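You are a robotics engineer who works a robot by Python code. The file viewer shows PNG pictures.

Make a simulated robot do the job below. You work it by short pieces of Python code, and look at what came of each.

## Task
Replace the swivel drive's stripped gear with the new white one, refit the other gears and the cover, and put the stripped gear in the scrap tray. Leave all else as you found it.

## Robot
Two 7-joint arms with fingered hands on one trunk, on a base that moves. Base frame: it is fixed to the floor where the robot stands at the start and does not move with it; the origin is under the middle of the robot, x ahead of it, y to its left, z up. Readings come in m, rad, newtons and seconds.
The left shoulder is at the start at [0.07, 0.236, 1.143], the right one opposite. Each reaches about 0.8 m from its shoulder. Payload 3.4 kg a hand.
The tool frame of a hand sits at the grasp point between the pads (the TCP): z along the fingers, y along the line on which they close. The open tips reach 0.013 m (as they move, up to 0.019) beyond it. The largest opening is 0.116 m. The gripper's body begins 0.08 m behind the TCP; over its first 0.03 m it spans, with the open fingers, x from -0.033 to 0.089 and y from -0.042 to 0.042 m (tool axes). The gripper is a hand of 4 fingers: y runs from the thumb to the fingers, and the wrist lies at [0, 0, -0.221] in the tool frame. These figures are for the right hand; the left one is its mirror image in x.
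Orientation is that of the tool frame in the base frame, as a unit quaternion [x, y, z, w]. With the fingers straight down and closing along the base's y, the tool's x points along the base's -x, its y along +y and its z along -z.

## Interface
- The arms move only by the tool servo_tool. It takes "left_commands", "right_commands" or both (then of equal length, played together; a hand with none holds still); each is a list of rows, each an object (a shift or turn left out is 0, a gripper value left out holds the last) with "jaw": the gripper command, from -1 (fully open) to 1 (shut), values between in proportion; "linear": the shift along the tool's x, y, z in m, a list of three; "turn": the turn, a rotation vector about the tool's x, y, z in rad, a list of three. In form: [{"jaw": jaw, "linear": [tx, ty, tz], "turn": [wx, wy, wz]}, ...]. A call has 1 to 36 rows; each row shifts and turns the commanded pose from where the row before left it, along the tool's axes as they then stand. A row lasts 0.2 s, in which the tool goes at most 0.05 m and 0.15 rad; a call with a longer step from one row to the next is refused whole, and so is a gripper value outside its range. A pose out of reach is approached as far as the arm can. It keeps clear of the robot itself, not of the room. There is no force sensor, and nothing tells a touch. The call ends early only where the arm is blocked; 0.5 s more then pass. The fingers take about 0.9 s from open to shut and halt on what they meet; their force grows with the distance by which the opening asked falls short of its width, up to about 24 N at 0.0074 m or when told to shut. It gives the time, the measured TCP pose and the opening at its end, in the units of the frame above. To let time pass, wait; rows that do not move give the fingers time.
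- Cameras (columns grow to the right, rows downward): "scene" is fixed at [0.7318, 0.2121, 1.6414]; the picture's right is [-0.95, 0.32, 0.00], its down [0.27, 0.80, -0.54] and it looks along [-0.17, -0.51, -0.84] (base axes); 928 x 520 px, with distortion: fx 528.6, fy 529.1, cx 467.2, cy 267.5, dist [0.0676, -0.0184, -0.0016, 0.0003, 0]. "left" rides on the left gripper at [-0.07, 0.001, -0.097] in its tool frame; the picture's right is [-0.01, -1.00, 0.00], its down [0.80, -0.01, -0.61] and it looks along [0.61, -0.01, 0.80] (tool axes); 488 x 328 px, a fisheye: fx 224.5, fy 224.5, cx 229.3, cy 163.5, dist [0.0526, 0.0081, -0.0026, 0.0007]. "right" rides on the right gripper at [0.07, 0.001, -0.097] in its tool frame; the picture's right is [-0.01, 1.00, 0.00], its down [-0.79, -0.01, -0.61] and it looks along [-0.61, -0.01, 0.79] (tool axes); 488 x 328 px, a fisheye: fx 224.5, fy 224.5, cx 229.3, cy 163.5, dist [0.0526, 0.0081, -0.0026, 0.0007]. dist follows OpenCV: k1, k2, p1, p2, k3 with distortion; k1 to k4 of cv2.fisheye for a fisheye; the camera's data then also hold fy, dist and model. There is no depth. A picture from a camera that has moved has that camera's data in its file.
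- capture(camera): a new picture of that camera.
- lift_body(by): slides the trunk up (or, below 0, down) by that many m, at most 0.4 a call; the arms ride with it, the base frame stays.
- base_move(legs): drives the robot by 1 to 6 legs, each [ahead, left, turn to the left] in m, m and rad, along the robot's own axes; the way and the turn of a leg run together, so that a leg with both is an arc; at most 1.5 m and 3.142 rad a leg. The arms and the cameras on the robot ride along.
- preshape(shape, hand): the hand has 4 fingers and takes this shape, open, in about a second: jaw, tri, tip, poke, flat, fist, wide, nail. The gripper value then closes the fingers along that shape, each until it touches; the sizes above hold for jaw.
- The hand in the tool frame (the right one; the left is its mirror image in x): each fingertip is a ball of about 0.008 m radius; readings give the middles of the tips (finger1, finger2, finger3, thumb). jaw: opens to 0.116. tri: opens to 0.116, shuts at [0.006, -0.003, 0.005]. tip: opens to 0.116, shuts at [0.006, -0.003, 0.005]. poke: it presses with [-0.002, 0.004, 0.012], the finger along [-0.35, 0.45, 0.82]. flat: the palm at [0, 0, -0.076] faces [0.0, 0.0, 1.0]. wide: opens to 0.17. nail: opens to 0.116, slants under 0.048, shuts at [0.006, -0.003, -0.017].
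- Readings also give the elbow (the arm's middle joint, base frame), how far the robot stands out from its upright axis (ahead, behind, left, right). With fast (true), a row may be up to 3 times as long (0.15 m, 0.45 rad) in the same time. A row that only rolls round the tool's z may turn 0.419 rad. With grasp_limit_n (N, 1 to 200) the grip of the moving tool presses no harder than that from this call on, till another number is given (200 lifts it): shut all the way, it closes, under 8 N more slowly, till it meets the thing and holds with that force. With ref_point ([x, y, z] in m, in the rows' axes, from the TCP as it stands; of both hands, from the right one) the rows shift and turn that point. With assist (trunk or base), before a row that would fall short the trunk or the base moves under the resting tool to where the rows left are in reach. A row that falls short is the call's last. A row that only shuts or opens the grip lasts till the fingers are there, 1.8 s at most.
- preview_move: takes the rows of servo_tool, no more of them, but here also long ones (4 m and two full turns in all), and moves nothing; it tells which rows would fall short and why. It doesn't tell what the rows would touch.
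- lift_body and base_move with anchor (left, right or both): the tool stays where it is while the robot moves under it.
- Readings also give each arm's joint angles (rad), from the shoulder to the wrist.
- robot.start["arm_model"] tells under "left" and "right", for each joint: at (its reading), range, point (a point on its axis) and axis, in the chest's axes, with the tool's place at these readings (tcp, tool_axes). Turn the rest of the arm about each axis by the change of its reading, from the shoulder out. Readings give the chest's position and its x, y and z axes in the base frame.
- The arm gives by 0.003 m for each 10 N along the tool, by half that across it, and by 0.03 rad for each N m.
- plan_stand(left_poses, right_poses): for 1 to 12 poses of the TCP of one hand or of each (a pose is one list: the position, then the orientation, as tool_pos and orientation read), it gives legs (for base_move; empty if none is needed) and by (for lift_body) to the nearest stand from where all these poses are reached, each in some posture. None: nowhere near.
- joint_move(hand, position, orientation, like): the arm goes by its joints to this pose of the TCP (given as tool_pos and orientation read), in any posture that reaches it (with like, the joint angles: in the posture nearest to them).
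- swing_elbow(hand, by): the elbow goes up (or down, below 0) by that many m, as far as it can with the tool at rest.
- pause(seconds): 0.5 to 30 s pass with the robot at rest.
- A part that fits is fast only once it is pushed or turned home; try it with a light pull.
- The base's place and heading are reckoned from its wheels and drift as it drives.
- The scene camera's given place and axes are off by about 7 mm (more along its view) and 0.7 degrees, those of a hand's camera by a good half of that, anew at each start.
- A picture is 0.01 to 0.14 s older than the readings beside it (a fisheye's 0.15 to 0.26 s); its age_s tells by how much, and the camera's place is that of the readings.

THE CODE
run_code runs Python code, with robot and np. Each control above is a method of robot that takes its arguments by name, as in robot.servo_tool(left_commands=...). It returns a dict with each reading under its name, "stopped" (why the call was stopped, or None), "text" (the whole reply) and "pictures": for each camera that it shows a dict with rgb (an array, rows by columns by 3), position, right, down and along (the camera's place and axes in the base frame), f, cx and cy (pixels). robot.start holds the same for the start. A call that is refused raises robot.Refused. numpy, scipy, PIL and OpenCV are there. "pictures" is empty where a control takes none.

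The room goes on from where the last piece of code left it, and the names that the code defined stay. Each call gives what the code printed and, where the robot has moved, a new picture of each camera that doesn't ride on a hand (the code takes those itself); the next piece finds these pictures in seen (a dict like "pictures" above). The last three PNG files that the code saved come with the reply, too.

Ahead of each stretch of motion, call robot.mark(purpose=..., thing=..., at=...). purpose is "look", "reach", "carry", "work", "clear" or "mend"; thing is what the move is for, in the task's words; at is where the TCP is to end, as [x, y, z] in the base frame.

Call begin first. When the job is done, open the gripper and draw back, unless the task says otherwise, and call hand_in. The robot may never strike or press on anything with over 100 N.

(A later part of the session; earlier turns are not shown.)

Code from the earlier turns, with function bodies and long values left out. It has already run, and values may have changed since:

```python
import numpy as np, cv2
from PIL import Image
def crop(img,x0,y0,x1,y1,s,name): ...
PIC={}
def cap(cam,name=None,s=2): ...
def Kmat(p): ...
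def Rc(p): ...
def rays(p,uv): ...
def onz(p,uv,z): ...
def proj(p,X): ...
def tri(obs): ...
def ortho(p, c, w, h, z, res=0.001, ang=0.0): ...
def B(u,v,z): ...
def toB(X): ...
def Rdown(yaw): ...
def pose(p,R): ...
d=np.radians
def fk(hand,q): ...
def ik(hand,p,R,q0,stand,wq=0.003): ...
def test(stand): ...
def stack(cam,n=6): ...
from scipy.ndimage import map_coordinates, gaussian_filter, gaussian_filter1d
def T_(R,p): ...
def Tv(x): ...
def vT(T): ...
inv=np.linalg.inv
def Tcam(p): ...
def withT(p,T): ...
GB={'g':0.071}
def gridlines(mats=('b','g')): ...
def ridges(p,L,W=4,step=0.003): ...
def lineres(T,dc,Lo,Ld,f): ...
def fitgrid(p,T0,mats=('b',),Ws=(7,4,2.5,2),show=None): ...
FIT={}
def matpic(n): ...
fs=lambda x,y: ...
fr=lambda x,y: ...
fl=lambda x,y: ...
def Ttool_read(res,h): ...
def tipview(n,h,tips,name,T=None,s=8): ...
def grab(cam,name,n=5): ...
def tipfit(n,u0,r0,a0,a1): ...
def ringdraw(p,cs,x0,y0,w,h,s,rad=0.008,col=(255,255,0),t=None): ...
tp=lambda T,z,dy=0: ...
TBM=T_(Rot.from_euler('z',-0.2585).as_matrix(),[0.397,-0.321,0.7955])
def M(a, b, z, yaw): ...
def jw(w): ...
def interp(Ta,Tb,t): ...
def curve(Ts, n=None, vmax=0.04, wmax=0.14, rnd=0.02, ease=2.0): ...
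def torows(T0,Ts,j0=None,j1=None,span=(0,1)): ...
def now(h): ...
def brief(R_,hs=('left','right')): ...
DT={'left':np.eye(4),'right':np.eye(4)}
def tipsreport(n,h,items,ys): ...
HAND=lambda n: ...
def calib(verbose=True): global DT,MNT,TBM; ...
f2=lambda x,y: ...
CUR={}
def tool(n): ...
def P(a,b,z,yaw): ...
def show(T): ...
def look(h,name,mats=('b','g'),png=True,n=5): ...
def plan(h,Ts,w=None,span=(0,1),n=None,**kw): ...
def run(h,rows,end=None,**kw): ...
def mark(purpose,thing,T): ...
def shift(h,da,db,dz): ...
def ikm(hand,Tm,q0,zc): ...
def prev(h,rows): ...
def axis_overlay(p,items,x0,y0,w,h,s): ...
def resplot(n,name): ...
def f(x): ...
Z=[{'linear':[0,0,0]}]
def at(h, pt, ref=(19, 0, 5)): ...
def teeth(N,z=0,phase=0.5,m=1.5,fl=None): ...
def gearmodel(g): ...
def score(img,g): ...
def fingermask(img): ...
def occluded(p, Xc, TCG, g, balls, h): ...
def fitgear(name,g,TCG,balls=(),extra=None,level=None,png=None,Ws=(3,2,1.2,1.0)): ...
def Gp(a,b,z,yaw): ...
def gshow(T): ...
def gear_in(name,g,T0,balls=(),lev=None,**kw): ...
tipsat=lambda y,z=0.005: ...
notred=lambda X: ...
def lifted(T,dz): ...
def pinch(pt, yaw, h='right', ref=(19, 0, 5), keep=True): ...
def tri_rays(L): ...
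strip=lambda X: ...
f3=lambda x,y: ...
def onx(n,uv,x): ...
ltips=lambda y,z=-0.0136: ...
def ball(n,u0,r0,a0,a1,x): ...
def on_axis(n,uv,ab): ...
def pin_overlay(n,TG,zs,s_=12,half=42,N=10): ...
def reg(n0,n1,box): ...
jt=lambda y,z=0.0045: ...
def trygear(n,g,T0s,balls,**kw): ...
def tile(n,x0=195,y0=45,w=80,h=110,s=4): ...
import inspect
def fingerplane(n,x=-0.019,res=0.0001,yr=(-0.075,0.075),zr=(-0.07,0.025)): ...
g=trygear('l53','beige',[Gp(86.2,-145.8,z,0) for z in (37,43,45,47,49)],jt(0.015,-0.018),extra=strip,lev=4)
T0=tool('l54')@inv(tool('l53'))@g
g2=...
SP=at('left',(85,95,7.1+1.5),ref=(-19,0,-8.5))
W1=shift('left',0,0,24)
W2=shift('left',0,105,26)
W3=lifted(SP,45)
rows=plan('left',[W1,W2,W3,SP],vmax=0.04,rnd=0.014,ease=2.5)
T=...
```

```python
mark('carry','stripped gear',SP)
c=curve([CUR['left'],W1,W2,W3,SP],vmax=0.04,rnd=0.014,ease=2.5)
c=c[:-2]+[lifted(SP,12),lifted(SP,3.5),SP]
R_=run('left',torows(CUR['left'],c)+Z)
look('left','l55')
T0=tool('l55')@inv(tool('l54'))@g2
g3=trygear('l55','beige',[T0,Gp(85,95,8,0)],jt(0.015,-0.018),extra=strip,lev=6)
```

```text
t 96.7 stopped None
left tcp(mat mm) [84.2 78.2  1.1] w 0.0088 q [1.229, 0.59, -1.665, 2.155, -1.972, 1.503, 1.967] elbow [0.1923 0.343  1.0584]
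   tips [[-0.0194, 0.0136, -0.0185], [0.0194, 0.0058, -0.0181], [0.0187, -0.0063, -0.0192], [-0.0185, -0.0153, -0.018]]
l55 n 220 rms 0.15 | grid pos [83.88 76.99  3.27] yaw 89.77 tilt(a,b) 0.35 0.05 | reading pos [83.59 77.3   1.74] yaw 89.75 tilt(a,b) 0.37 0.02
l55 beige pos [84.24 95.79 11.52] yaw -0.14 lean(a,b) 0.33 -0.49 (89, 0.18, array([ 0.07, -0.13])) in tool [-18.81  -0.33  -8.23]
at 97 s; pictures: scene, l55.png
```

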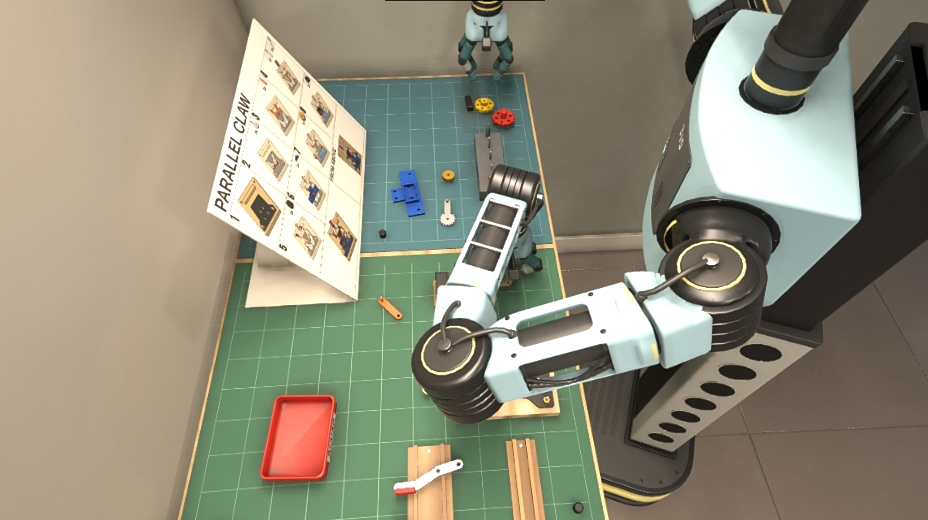

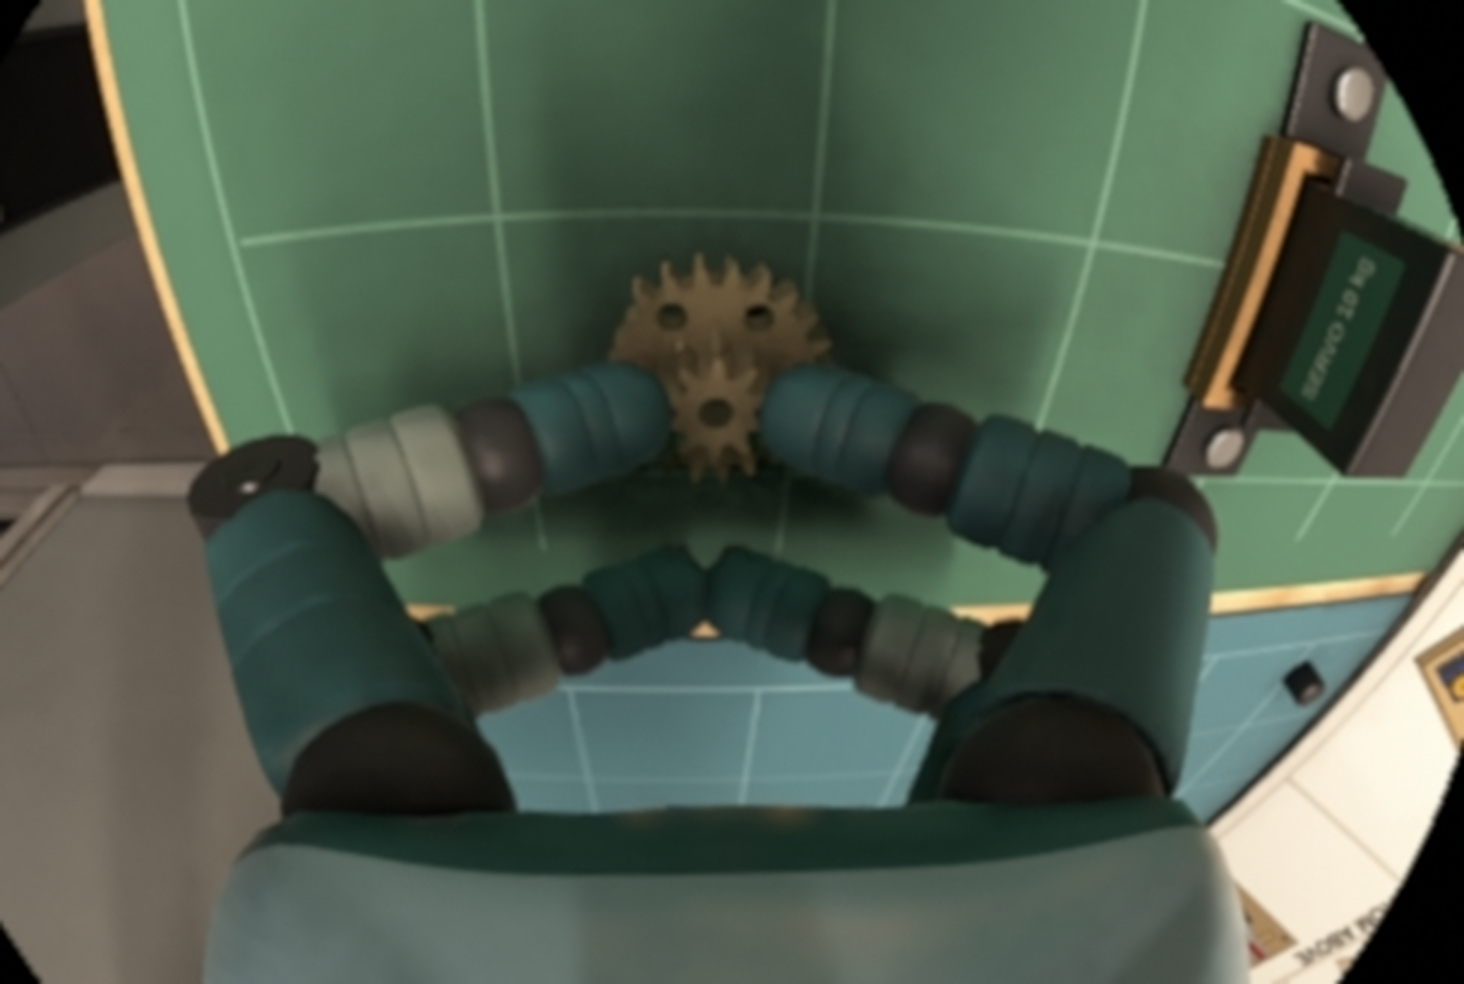

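```python
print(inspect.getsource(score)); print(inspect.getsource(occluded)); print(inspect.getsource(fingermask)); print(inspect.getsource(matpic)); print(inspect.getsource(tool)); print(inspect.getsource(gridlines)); print(GB)
p0=PIC['l0']; Tc0=inv(TBM)@Tcam(p0)
im=ortho(withT(p0,Tc0),(0.13,0.60),0.36,0.30,0.005,0.0004,0)
Image.fromarray(np.hstack([im,cv2.resize(p0['rgb'],(int(488*750/328),750))])).save('w.png')
WA=P(126,642-19,55,89.8)
for yaw in (30,54,72,90,108,126,144):
    T=T_(Rdown(d(yaw)),np.zeros(3)); T[:3,3]=np.array([.126,.642,.007])-T[:3,:3]@np.array([-.019,0,-.0085])
    q,e,m,el=ikm('left',T,np.array([1.229,0.59,-1.665,2.155,-1.972,1.503,1.967]),1.143); print(yaw,np.round(q,2),round(e,4),round(m,2),el)
```

```text
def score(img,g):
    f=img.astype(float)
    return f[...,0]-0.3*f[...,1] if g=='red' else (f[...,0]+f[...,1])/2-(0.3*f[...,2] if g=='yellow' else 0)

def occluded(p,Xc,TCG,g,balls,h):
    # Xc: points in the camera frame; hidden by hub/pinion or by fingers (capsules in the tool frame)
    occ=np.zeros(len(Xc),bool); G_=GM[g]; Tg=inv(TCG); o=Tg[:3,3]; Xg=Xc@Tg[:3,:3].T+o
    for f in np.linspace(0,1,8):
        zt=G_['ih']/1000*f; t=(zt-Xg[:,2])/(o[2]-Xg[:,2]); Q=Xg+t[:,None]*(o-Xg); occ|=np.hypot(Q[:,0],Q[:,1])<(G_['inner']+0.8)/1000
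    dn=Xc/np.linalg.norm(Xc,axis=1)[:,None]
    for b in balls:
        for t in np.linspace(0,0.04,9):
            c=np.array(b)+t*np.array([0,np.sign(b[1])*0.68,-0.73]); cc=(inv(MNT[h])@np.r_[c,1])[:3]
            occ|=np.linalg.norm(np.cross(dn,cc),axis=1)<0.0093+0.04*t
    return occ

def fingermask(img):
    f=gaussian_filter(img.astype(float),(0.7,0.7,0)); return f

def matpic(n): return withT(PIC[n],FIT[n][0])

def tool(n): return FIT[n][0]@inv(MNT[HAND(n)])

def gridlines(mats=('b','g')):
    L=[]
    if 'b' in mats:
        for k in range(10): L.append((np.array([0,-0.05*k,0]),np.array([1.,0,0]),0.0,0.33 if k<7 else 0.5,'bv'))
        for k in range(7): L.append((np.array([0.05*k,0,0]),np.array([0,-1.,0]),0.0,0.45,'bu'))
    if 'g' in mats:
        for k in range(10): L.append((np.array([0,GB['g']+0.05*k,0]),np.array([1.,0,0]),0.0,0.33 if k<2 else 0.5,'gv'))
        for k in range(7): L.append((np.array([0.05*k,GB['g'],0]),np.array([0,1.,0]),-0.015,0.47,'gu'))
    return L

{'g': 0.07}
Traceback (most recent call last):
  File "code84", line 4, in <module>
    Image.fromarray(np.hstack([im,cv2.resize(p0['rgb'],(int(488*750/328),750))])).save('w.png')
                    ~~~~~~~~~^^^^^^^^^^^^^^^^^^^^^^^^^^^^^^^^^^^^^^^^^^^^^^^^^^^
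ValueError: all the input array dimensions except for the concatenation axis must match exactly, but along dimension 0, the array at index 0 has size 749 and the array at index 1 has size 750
at 97 s; pictures: none, as the robot has not moved
```

```python
Image.fromarray(np.hstack([im,cv2.resize(p0['rgb'],(int(488*749/328),749),interpolation=cv2.INTER_CUBIC)])).save('w.png')
for yaw in (30,54,72,90,108,126,144):
    T=T_(Rdown(d(yaw)),np.zeros(3)); T[:3,3]=np.array([.126,.642,.007])-T[:3,:3]@np.array([-.019,0,-.0085])
    q,e,m,el=ikm('left',T,np.array([1.229,0.59,-1.665,2.155,-1.972,1.503,1.967]),1.143); print(yaw,np.round(q,2),round(e,4),round(m,2),el)
```

```text
30 [ 0.9   2.24 -1.73  1.92 -1.35  0.8  -1.11] 0.0 0.33 [-0.0922  0.5653  1.2306]
54 [ 0.92  2.23 -1.72  1.93 -1.38  0.82 -0.66] 0.0 0.34 [-0.0919  0.5667  1.2266]
72 [ 0.95  2.22 -1.72  1.93 -1.4   0.84 -0.32] 0.0 0.35 [-0.0918  0.5683  1.2215]
90 [ 0.98  2.2  -1.73  1.91 -1.42  0.87  0.  ] 0.0 0.36 [-0.0914  0.5701  1.2155]
108 [ 1.02  2.19 -1.73  1.9  -1.43  0.9   0.32] 0.0 0.38 [-0.0906  0.5718  1.2092]
126 [ 1.05  2.18 -1.74  1.87 -1.44  0.92  0.63] 0.0 0.39 [-0.0895  0.5732  1.2035]
144 [ 1.08  2.17 -1.75  1.85 -1.44  0.94  0.93] 0.0 0.4 [-0.0883  0.5743  1.1989]
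at 97 s; pictures: none, as the robot has not moved
```

View /workdir/runs/start0/w.png

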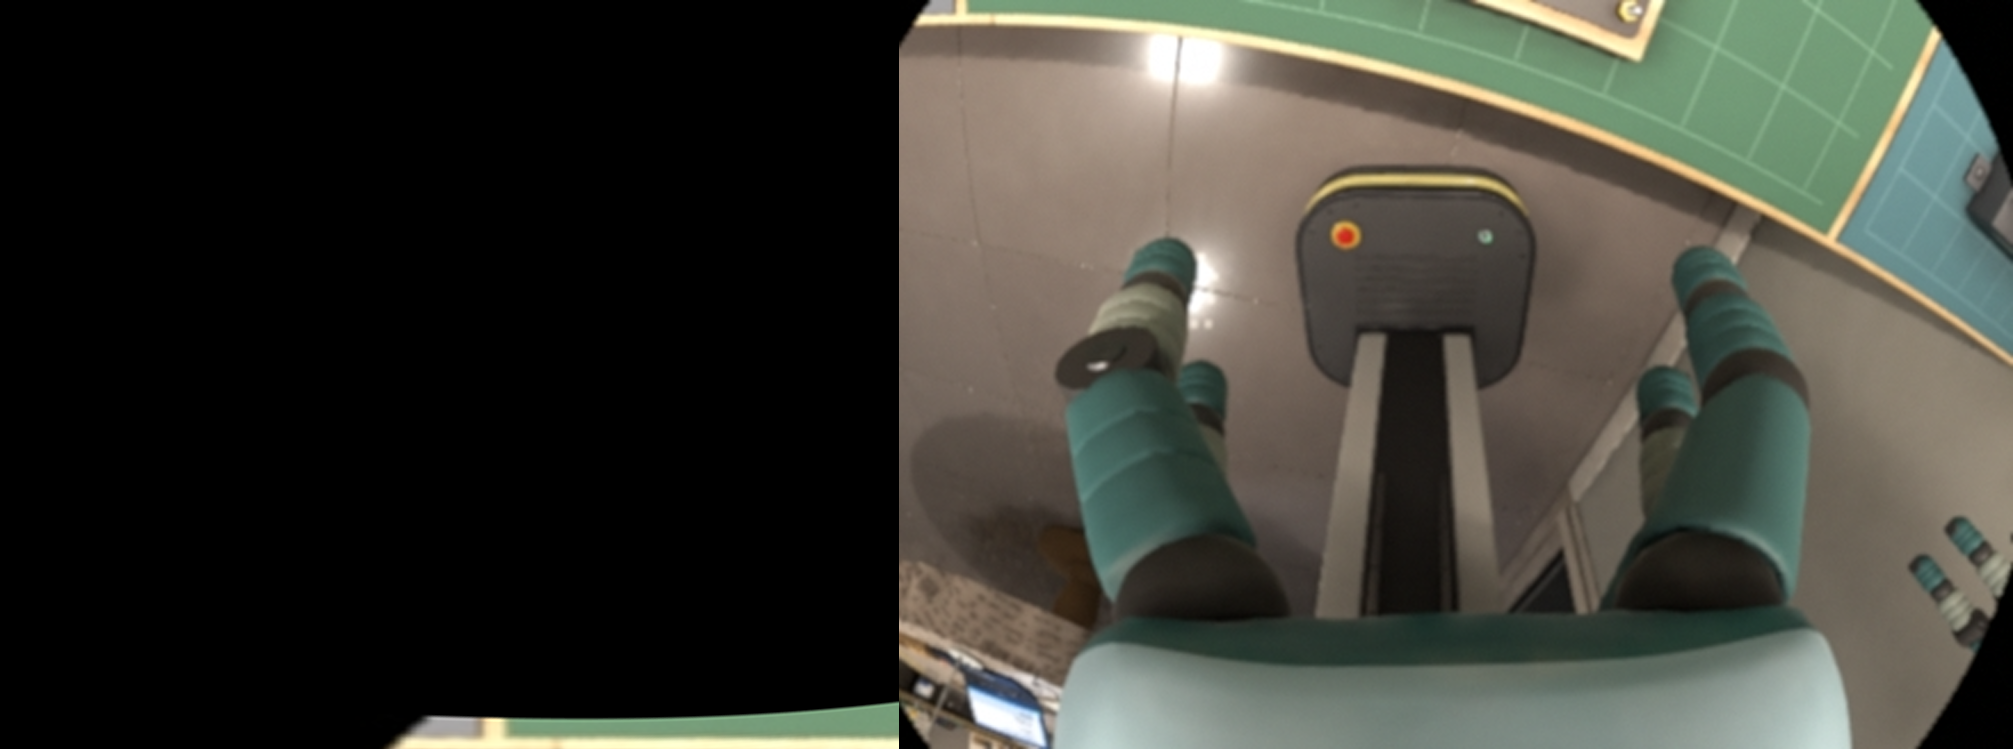

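```python
outs=[]
for n in ['l1','l2','l3','r0','r1','r2','r3','s0','s1']:
    p=PIC[n]
    try:
        Tc=FIT[n][0] if n in FIT else inv(TBM)@Tcam(p)
        q=withT(p,Tc); X=np.array([.126,.642,.007]); uv=proj(q,X); fr=(X-Tc[:3,3])@Tc[:3,2]
        print(n,np.round(uv),round(fr,3),np.round(Tc[:3,3],3))
        H,W=p['rgb'].shape[:2]
        if 0<uv[0]<W and 0<uv[1]<H and fr>-0.05: outs.append((n,q))
    except Exception as e: print(n,e)
if outs:
    Image.fromarray(np.hstack([ortho(q,(0.13,0.60),0.36,0.30,0.005,0.0006,0) for n,q in outs[:3]])).save('w2.png'); print([n for n,q in outs])
```

```text
l1 [ -3. 195.] 0.41 [ 0.205 -0.047  0.278]
l2 [ 274. -356.] -0.151 [0.088 0.118 0.225]
l3 [ 276. -431.] -0.303 [ 0.081 -0.095  0.186]
r0 [443. 228.] 0.504 [-0.167 -0.114  0.285]
r1 [573.  87.] 0.181 [-0.188 -0.296  0.284]
r2 [ 251. -415.] -0.287 [ 0.088 -0.099  0.221]
r3 [ 255. -445.] -0.318 [ 0.088 -0.096  0.179]
s0 [515. 664.] 0.66 [0.187 0.587 0.821]
s1 [520. 648.] 0.682 [0.189 0.599 0.839]
['r0']
at 97 s; pictures: w2.png
```

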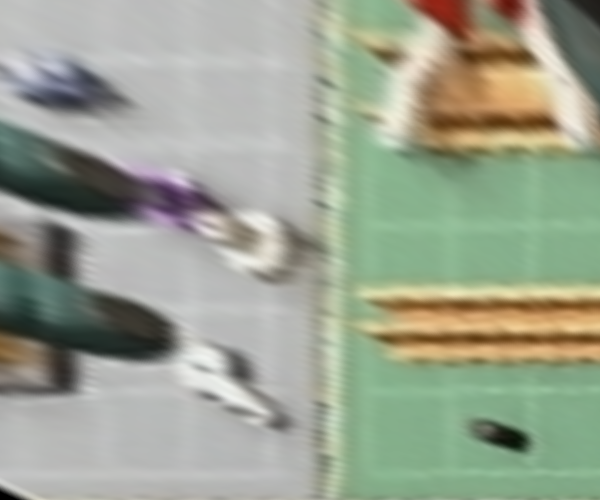

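```python
rows=torows(CUR['left'],[shift('left',0,0,-2.4),shift('left',0,0,-3.8)])+Z
R_=run('left',rows)
mark('clear','stripped gear',shift('left',0,0,25))
R_=run('left',[{'jaw':jw(0.024)},{}  if False else Z[0]])
look('left','l56',png=False)
BEIGE=trygear('l56','beige',[Gp(84.2,95.8,7.1,0)],jt(0.019,-0.017),extra=strip,lev=3)
WH=at('left',(130,635,7.1+32),ref=(-19,0,0))
W1=shift('left',0,0,45); W2=shift('left',10,120,62); W3=lifted(WH,20); W3[1,3]-=0.08
rows=plan('left',[W1,W2,W3,WH],vmax=0.048,rnd=0.02,ease=2.5)+Z
print(len(rows))
if prev('left',rows):
    mark('reach','white gear',WH)
    R_=run('left',rows)
    p=grab('left','l57'); Image.fromarray(p['rgb']).resize((488*3,328*3),Image.LANCZOS).save('l57.png')
```

```text
t 97.4 stopped None
left tcp(mat mm) [83.1 77.8 -1.1] w 0.0088 q [1.223, 0.588, -1.67, 2.15, -1.981, 1.497, 1.965] elbow [0.191  0.3404 1.0586]
   tips [[-0.0194, 0.0136, -0.0185], [0.0194, 0.0058, -0.0181], [0.0187, -0.0063, -0.0192], [-0.0185, -0.0153, -0.018]]
t 98.7 stopped None
left tcp(mat mm) [83.1 77.7 -1.3] w 0.0245 q [1.223, 0.588, -1.67, 2.15, -1.981, 1.496, 1.965] elbow [0.191  0.3404 1.0586]
   tips [[-0.0191, 0.0215, -0.0179], [0.0188, 0.0196, -0.0172], [0.0191, -0.02, -0.0183], [-0.0187, -0.0198, -0.0177]]
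l56 n 182 rms 0.14 | grid pos [84.05 76.98 -1.65] yaw 89.79 tilt(a,b) 0.41 0.18 | reading pos [83.1  77.36 -1.98] yaw 89.88 tilt(a,b) 0.45 0.12
l56 beige pos [83.74 95.69  6.91] yaw -0.20 lean(a,b) 0.00 -0.72 (126, 0.21, array([ 0.18, -0.02])) in tool [-18.74   0.31  -8.5 ]
16
preview: left hand would fall short: row 5, 6, 7, 8, 9, 10, 11, 12, 13, 14 (row 5: joint 4 at its end (1 is at the shoulder); short by 0.013 m and 0.0 rad; another posture of the arm reaches the last pose; with assist the robot looks for a place from which the rows are in reach)
at 99 s; pictures: scene
```

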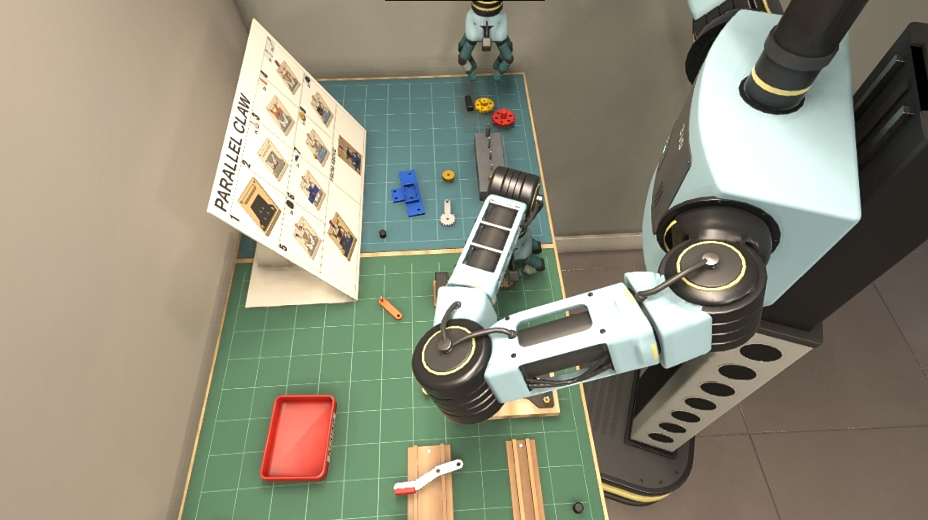

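```python
R0=CUR['left'][:3,:3]
def Wp(a,b,z,R=None): return T_(R0 if R is None else R,np.array([a,b,z])/1000)
way=[shift('left',0,0,40),Wp(128,165,62),Wp(180,260,68),Wp(192,350,68),Wp(178,460,66),Wp(140,580,55),WH]
rows=plan('left',way,vmax=0.048,rnd=0.025,ease=2.5)+Z
print(len(rows))
if prev('left',rows):
    mark('reach','white gear',WH)
    R_=run('left',rows)
    p=grab('left','l57'); Image.fromarray(p['rgb']).resize((488*3,328*3),Image.LANCZOS).save('l57.png')
```

```text
17
preview: every row is in reach
t 102.8 stopped None
left tcp(mat mm) [128.7 618.8  39.1] w 0.0239 q [1.321, 2.316, -1.747, 1.981, -1.559, 1.166, 0.021] elbow [-0.1398  0.569   1.1806]
   tips [[-0.0183, 0.0197, -0.0175], [0.0188, 0.0196, -0.0172], [0.0191, -0.02, -0.0183], [-0.0187, -0.0198, -0.0177]]
at 103 s; pictures: scene, l57.png
```

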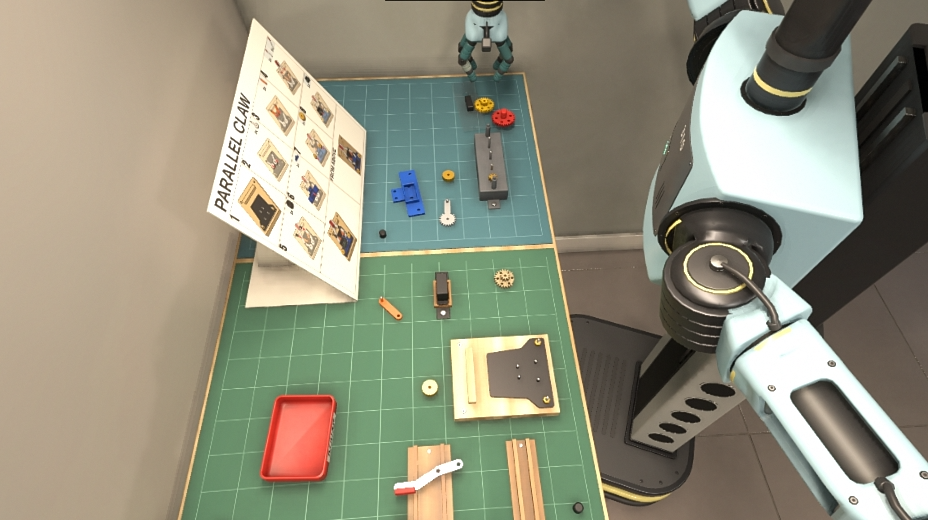

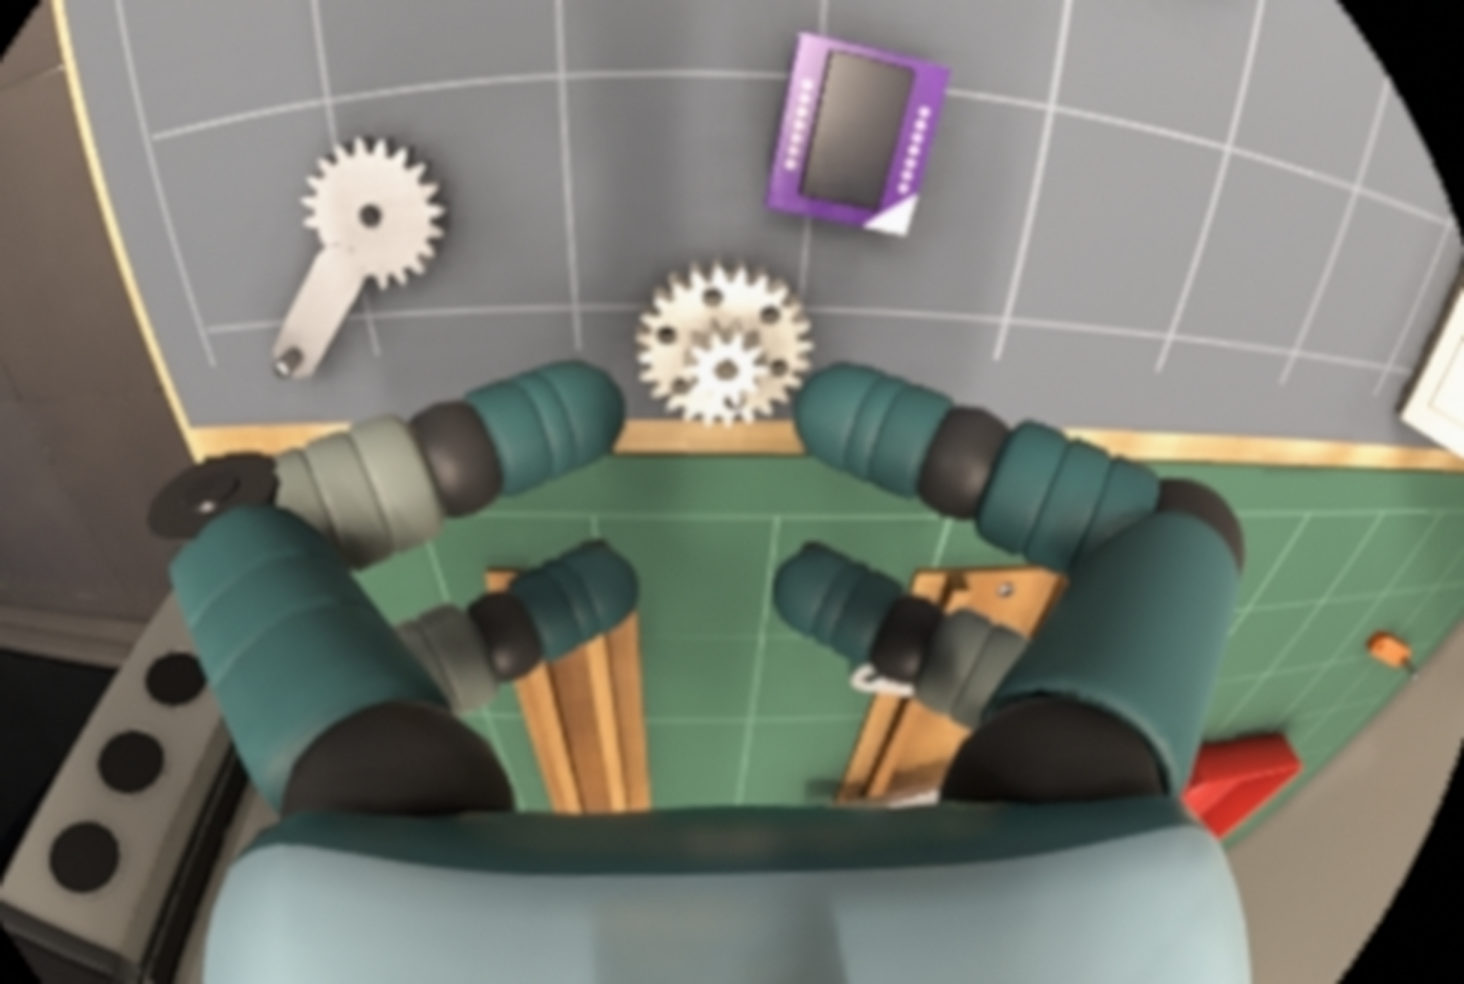

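```python
p=PIC['l57']; Tr=inv(TBM)@Tcam(p)@DT['left']; q=withT(p,Tr)
print(show(Tr@inv(MNT['left'])))
for uv in [(575,310),(803,308),(1005,322),(560,75),(1053,106),(370,316),(594,517),(777,517),(947,520)]:
    print(uv,np.round(onz(q,[f3(*uv)],0.0)*1000,1))
```

```text
pos [129.59 618.    38.79] yaw 89.89 tilt(a,b) 0.34 -0.00
(575, 310) [101.1 629.9   0. ]
(803, 308) [152. 631.   0.]
(1005, 322) [201.4 630.4   0. ]
(560, 75) [100.9 680.7   0. ]
(1053, 106) [201.8 681.2   0. ]
(370, 316) [ 51.6 630.4   0. ]
(594, 517) [101.4 570.    0. ]
(777, 517) [151.3 570.4   0. ]
(947, 520) [200.9 569.4   0. ]
at 103 s; pictures: none, as the robot has not moved
```

```python
_gl=gridlines
def gridlines(mats=('b','g')):
    L=_gl(tuple(m for m in mats if m!='y'))
    if 'y' in mats:
        L.append((np.array([0,0.57,0]),np.array([1.,0,0]),0.0,0.4,'gv'))
        for k in range(4): L.append((np.array([0,0.63+0.05*k,0]),np.array([1.,0,0]),0.0,0.33,'yv'))
        for k in range(7): L.append((np.array([0.05*k,0.63,0]),np.array([0,1.,0]),-0.005,0.2,'yu'))
    return L
look('left','l57',mats=('g','y'),png=False)
c=onz(matpic('l57'),[f3(724,345)],0.0071)[0]*1000; print(c)
WG=trygear('l57','white',[Gp(c[0],c[1],7.1,y) for y in range(0,60,5)],jt(0.02,-0.0175),lev=0.5)
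WG=gear_in('l57','white',WG,jt(0.02,-0.0175),lev=0.5,png='wg.png')
def pinphase(n,TG,z=9.0,g='white',r=(7.0,8.2)):
    # angle (deg, gear frame) of the pinion teeth, from the brightness around a ring
    p=matpic(n); S=score(p['rgb'],g); an=np.linspace(0,2*np.pi,360,endpoint=False); out=[]
    for rr in np.linspace(*r,4):
        X=np.c_[rr*np.cos(an),rr*np.sin(an),np.full(360,z)]/1000; uv=proj(p,X@TG[:3,:3].T+TG[:3,3])
        v=map_coordinates(S,[uv[:,1],uv[:,0]],order=3); c=((v-v.mean())*np.exp(10j*an)).mean(); out.append((round(np.degrees(np.angle(c))/10%36,1),round(abs(c),1)))
    return out
for z in (8,9,10): print(z,pinphase('l57',WG,z))
Image.fromarray(pin_overlay('l57',WG,[(9,(255,0,0))])).save('wp.png')
```

```text
l57 n 370 rms 0.18 | grid pos [128.23 617.37  38.76] yaw 89.75 tilt(a,b) 0.37 -0.08 | reading pos [129.59 618.    38.79] yaw 89.89 tilt(a,b) 0.34 -0.00
132.817396975486
Traceback (most recent call last):
  File "code90", line 11, in <module>
    WG=trygear('l57','white',[Gp(c[0],c[1],7.1,y) for y in range(0,60,5)],jt(0.02,-0.0175),lev=0.5)
                                 ~^^^
IndexError: invalid index to scalar variable.
at 103 s; pictures: none, as the robot has not moved
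```

```python
c=onz(matpic('l57'),[f3(724,345)],0.0071)*1000; print(c)
WG=trygear('l57','white',[Gp(c[0],c[1],7.1,y) for y in range(0,60,5)],jt(0.02,-0.0175),lev=0.5)
WG=gear_in('l57','white',WG,jt(0.02,-0.0175),lev=0.5,png='wg.png')
def pinphase(n,TG,z=9.0,g='white',r=(7.0,8.2)):
    # angle (deg, gear frame) of the pinion teeth, from the brightness around a ring
    p=matpic(n); S=score(p['rgb'],g); an=np.linspace(0,2*np.pi,360,endpoint=False); out=[]
    for rr in np.linspace(*r,4):
        X=np.c_[rr*np.cos(an),rr*np.sin(an),np.full(360,z)]/1000; uv=proj(p,X@TG[:3,:3].T+TG[:3,3])
        v=map_coordinates(S,[uv[:,1],uv[:,0]],order=3); c=((v-v.mean())*np.exp(10j*an)).mean(); out.append((round(float(np.degrees(np.angle(c))/10%36),1),round(float(abs(c)),1)))
    return out
for z in (8,9,10): print(z,pinphase('l57',WG,z))
Image.fromarray(pin_overlay('l57',WG,[(9,(255,0,0))])).save('wp.png')
```

```text
[132.8174 624.0057   7.1   ]
l57 white pos [132.77 622.54   7.2 ] yaw 42.91 lean(a,b) 0.10 -0.33 (228, 0.16, array([0.32, 0.13])) in tool [-5.23 -4.31 31.57]
l57 white pos [132.77 622.54   7.2 ] yaw 42.90 lean(a,b) 0.12 -0.33 (228, 0.16, array([0.32, 0.13]))
8 [(29.9, 14.0), (30.1, 14.2), (30.3, 13.1), (30.7, 11.0)]
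9 [(30.4, 17.4), (30.6, 17.5), (30.8, 16.1), (31.1, 13.5)]
10 [(30.9, 15.2), (31.0, 15.4), (31.2, 14.4), (31.3, 12.5)]
at 103 s; pictures: wg.png, wp.png
```

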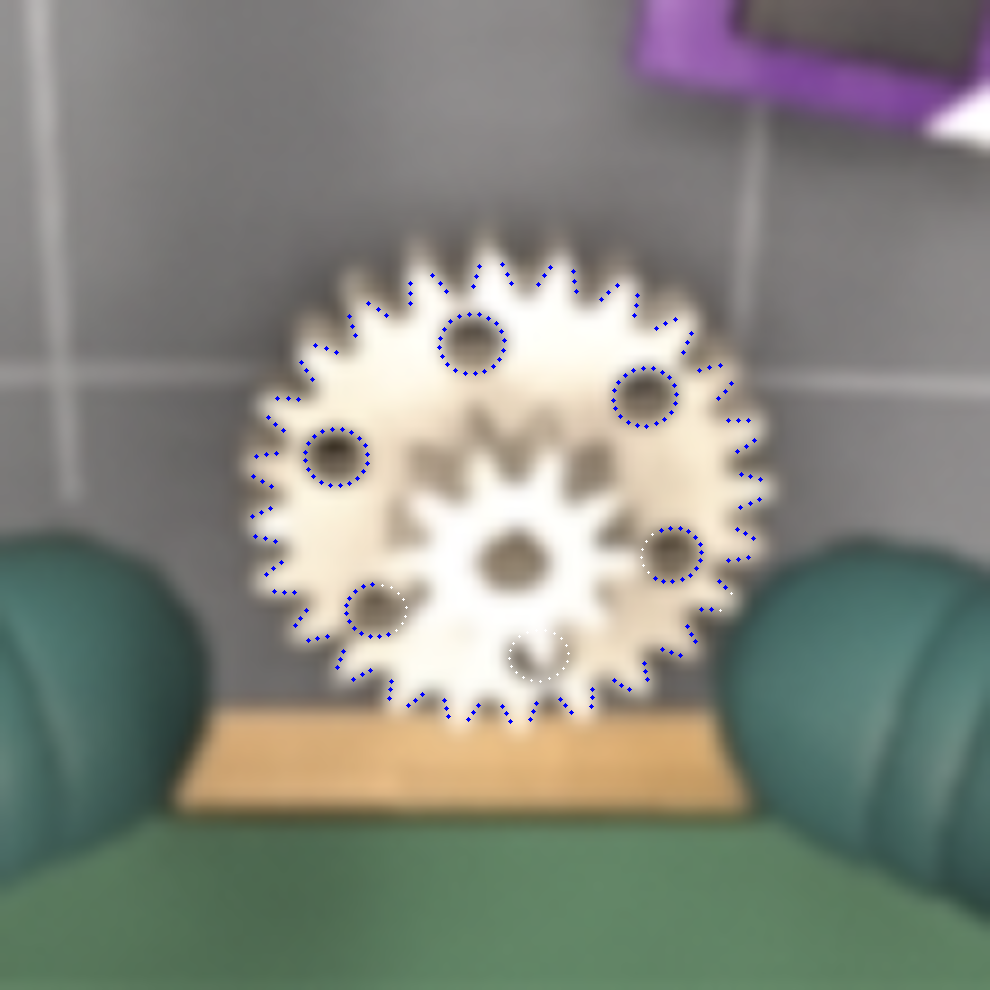

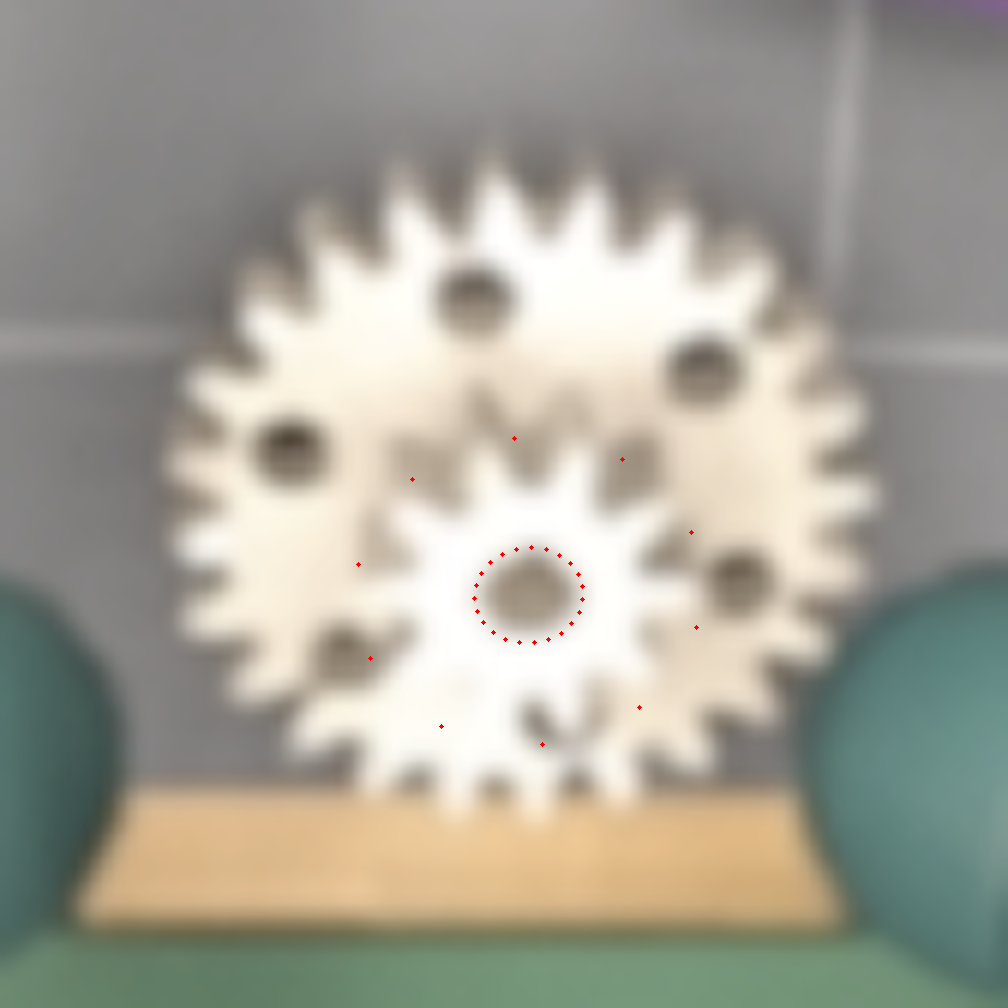

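```python
WG=Gp(132.77,622.54,7.2,-17.1)
G1=pinch((132.77,622.54,18.6),72.9,'left',ref=(-19,-0.2,-17.4)); print(show(G1))
mark('reach','white gear',lifted(G1,-2))
rows=plan('left',[lifted(G1,16),G1],w=0.021,span=(0,0.5),n=7,rnd=0.004,ease=2.5)+Z*2
if prev('left',rows):
    R_=run('left',rows)
    look('left','l58',mats=('g','y'))
    g=gear_in('l58','white',WG,jt(0.0185,-0.0175),lev=0.5); print(np.round((inv(tool('l58'))@g)[:3,3]*1000,2))
```

```text
pos [127.09 604.38   1.22] yaw 72.90 tilt(a,b) 0.33 -0.18
preview: every row is in reach
t 104.8 stopped None
left tcp(mat mm) [127.6 604.5   1.4] w 0.0213 q [1.328, 2.253, -1.866, 1.981, -1.625, 1.066, -0.206] elbow [-0.1251  0.5756  1.1754]
   tips [[-0.0193, 0.019, -0.0178], [0.0188, 0.0189, -0.0169], [0.0192, -0.0178, -0.0176], [-0.0193, -0.0174, -0.017]]
l58 n 278 rms 0.16 | grid pos [127.56 603.21   2.72] yaw 72.81 tilt(a,b) 0.00 -0.04 | reading pos [128.44 603.3    2.59] yaw 72.90 tilt(a,b) 0.07 -0.02
l58 white pos [132.89 622.44   7.13] yaw -17.10 lean(a,b) -0.03 -0.04 (172, 0.16, array([ 0.24, -0.04]))
[-19.94   0.6   -4.43]
at 105 s; pictures: scene, l58.png
```

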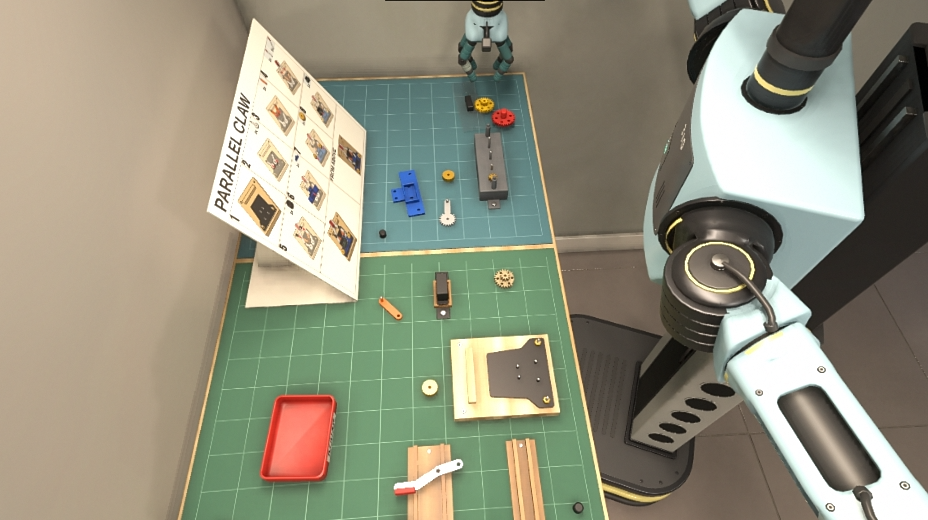

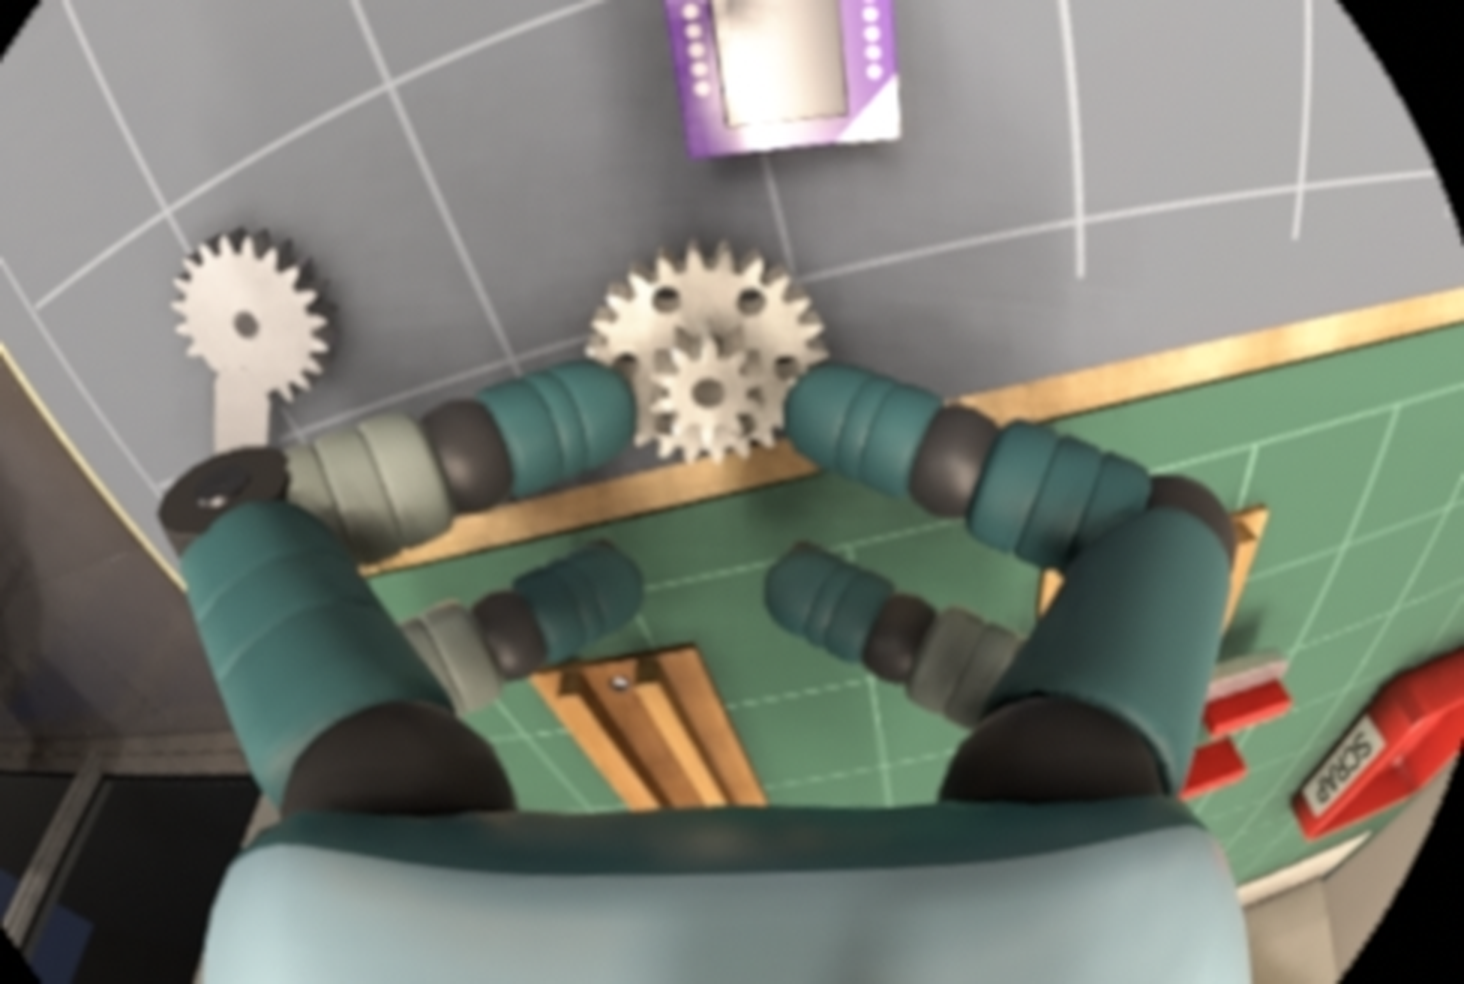

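```python
C0=CUR['left'].copy()
Ts=[C0@Tv(np.array([-0.9,0.5,z,0,0,0])/1000) for z in (1.2,2.0,2.6,3.8,5.2)]
rows=torows(C0,Ts); rows[1]['jaw']=jw(0.0165); rows+=Z*2
R_=run('left',rows)
look('left','l59',mats=('g','y'))
g=gear_in('l59','white',WG,jt(0.0163,-0.0175),lev=1.5); print(np.round((inv(tool('l59'))@g)[:3,3]*1000,2))
```

```text
t 106.5 stopped None
left tcp(mat mm) [127.3 604.6  -2.6] w 0.0162 q [1.328, 2.248, -1.876, 1.972, -1.628, 1.052, -0.206] elbow [-0.1192  0.5737  1.1739]
   tips [[-0.0188, 0.0161, -0.0161], [0.0188, 0.017, -0.0163], [0.0188, -0.017, -0.0176], [-0.0186, -0.0155, -0.0168]]
l59 n 253 rms 0.16 | grid pos [127.01 604.37  -1.76] yaw 72.82 tilt(a,b) 0.06 0.08 | reading pos [127.39 604.86  -1.31] yaw 72.79 tilt(a,b) 0.06 -0.01
l59 white pos [132.57 622.35   6.9 ] yaw -17.06 lean(a,b) -0.75 -0.07 (131, 0.14, array([ 0.17, -0.  ]))
[-18.83   0.    -8.63]
at 107 s; pictures: scene, l59.png
```

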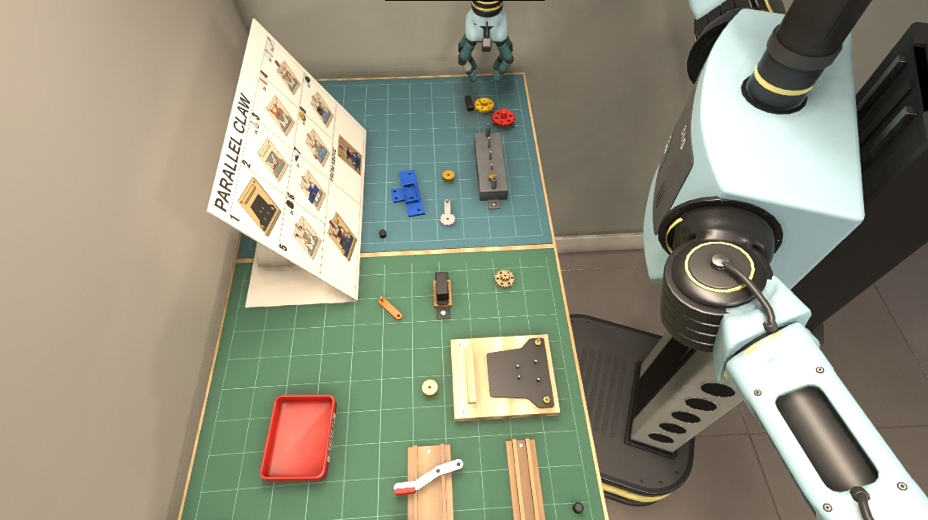

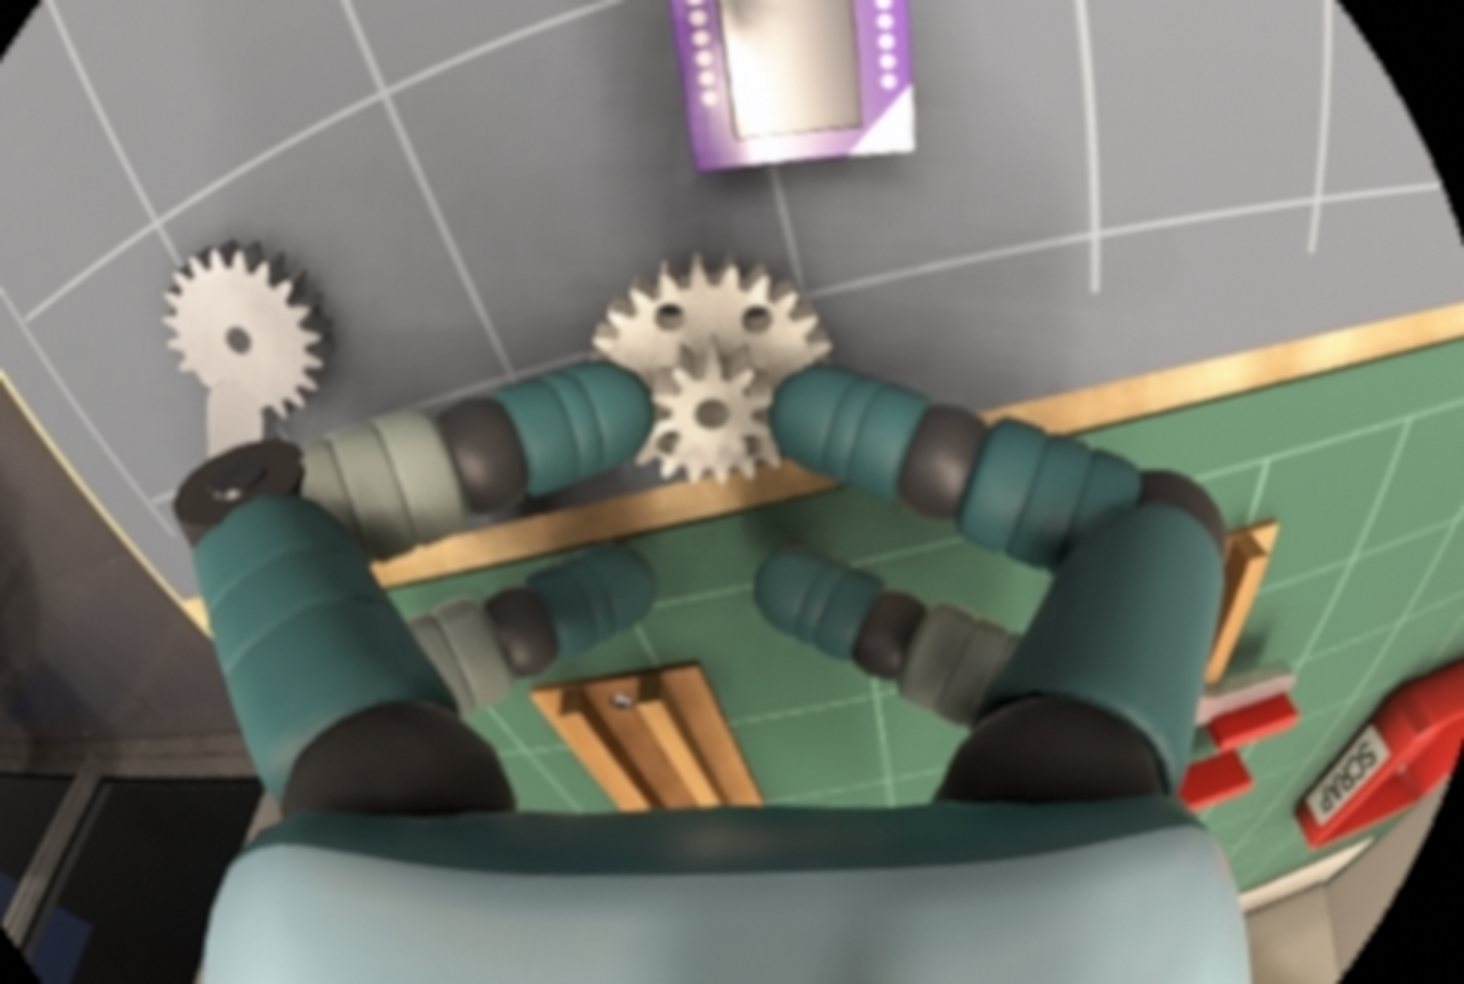

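```python
R_=run('left',[{'jaw':1.0,'linear':[0,0,0.0006]}]+Z*2,grasp_limit_n=5)
look('left','l60',mats=('g','y'),png=False)
g=gear_in('l60','white',g,jt(0.015,-0.018),lev=2); GT=inv(tool('l60'))@g; print(np.round(GT[:3,3]*1000,2))
mark('carry','white gear',P(86.3,-164.8,28.6,90))
rows=torows(CUR['left'],[shift('left',0,0,z) for z in (4,11,20)])
R_=run('left',rows)
look('left','l61',mats=('g','y'))
g=trygear('l61','white',[tool('l61')@GT,WG],jt(0.015,-0.018),lev=6)
```

```text
t 108.5 stopped None
left tcp(mat mm) [127.4 605.6  -3.9] w 0.0102 q [1.326, 2.244, -1.88, 1.97, -1.63, 1.049, -0.204] elbow [-0.1192  0.5737  1.1739]
   tips [[-0.0193, 0.0144, -0.018], [0.0195, 0.0065, -0.0178], [0.0197, -0.0073, -0.0186], [-0.019, -0.0149, -0.0181]]
l60 n 245 rms 0.15 | grid pos [126.91 604.24  -1.85] yaw 72.85 tilt(a,b) 0.06 0.14 | reading pos [127.23 604.83  -1.83] yaw 72.81 tilt(a,b) 0.07 0.00
l60 white pos [132.54 622.28   7.  ] yaw -17.05 lean(a,b) 0.15 -0.15 (125, 0.16, array([ 0.19, -0.03]))
[-18.92  -0.06  -8.8 ]
t 109.6 stopped None
left tcp(mat mm) [126.8 605.1  15.5] w 0.0091 q [1.311, 2.288, -1.801, 2.004, -1.595, 1.11, -0.22] elbow [-0.1298  0.5725  1.1753]
   tips [[-0.0186, 0.014, -0.0175], [0.0195, 0.0065, -0.0178], [0.0197, -0.0073, -0.0186], [-0.0185, -0.014, -0.0175]]
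l61 n 296 rms 0.15 | grid pos [126.77 604.44  13.28] yaw 72.80 tilt(a,b) 0.09 0.04 | reading pos [127.43 604.98  16.4 ] yaw 72.90 tilt(a,b) -0.02 0.01
l61 white pos [132.28 622.37  22.05] yaw -17.12 lean(a,b) 0.79 0.14 (124, 0.19, array([ 0.19, -0.08])) in tool [-18.76   0.02  -8.75]
at 110 s; pictures: scene, l61.png
```

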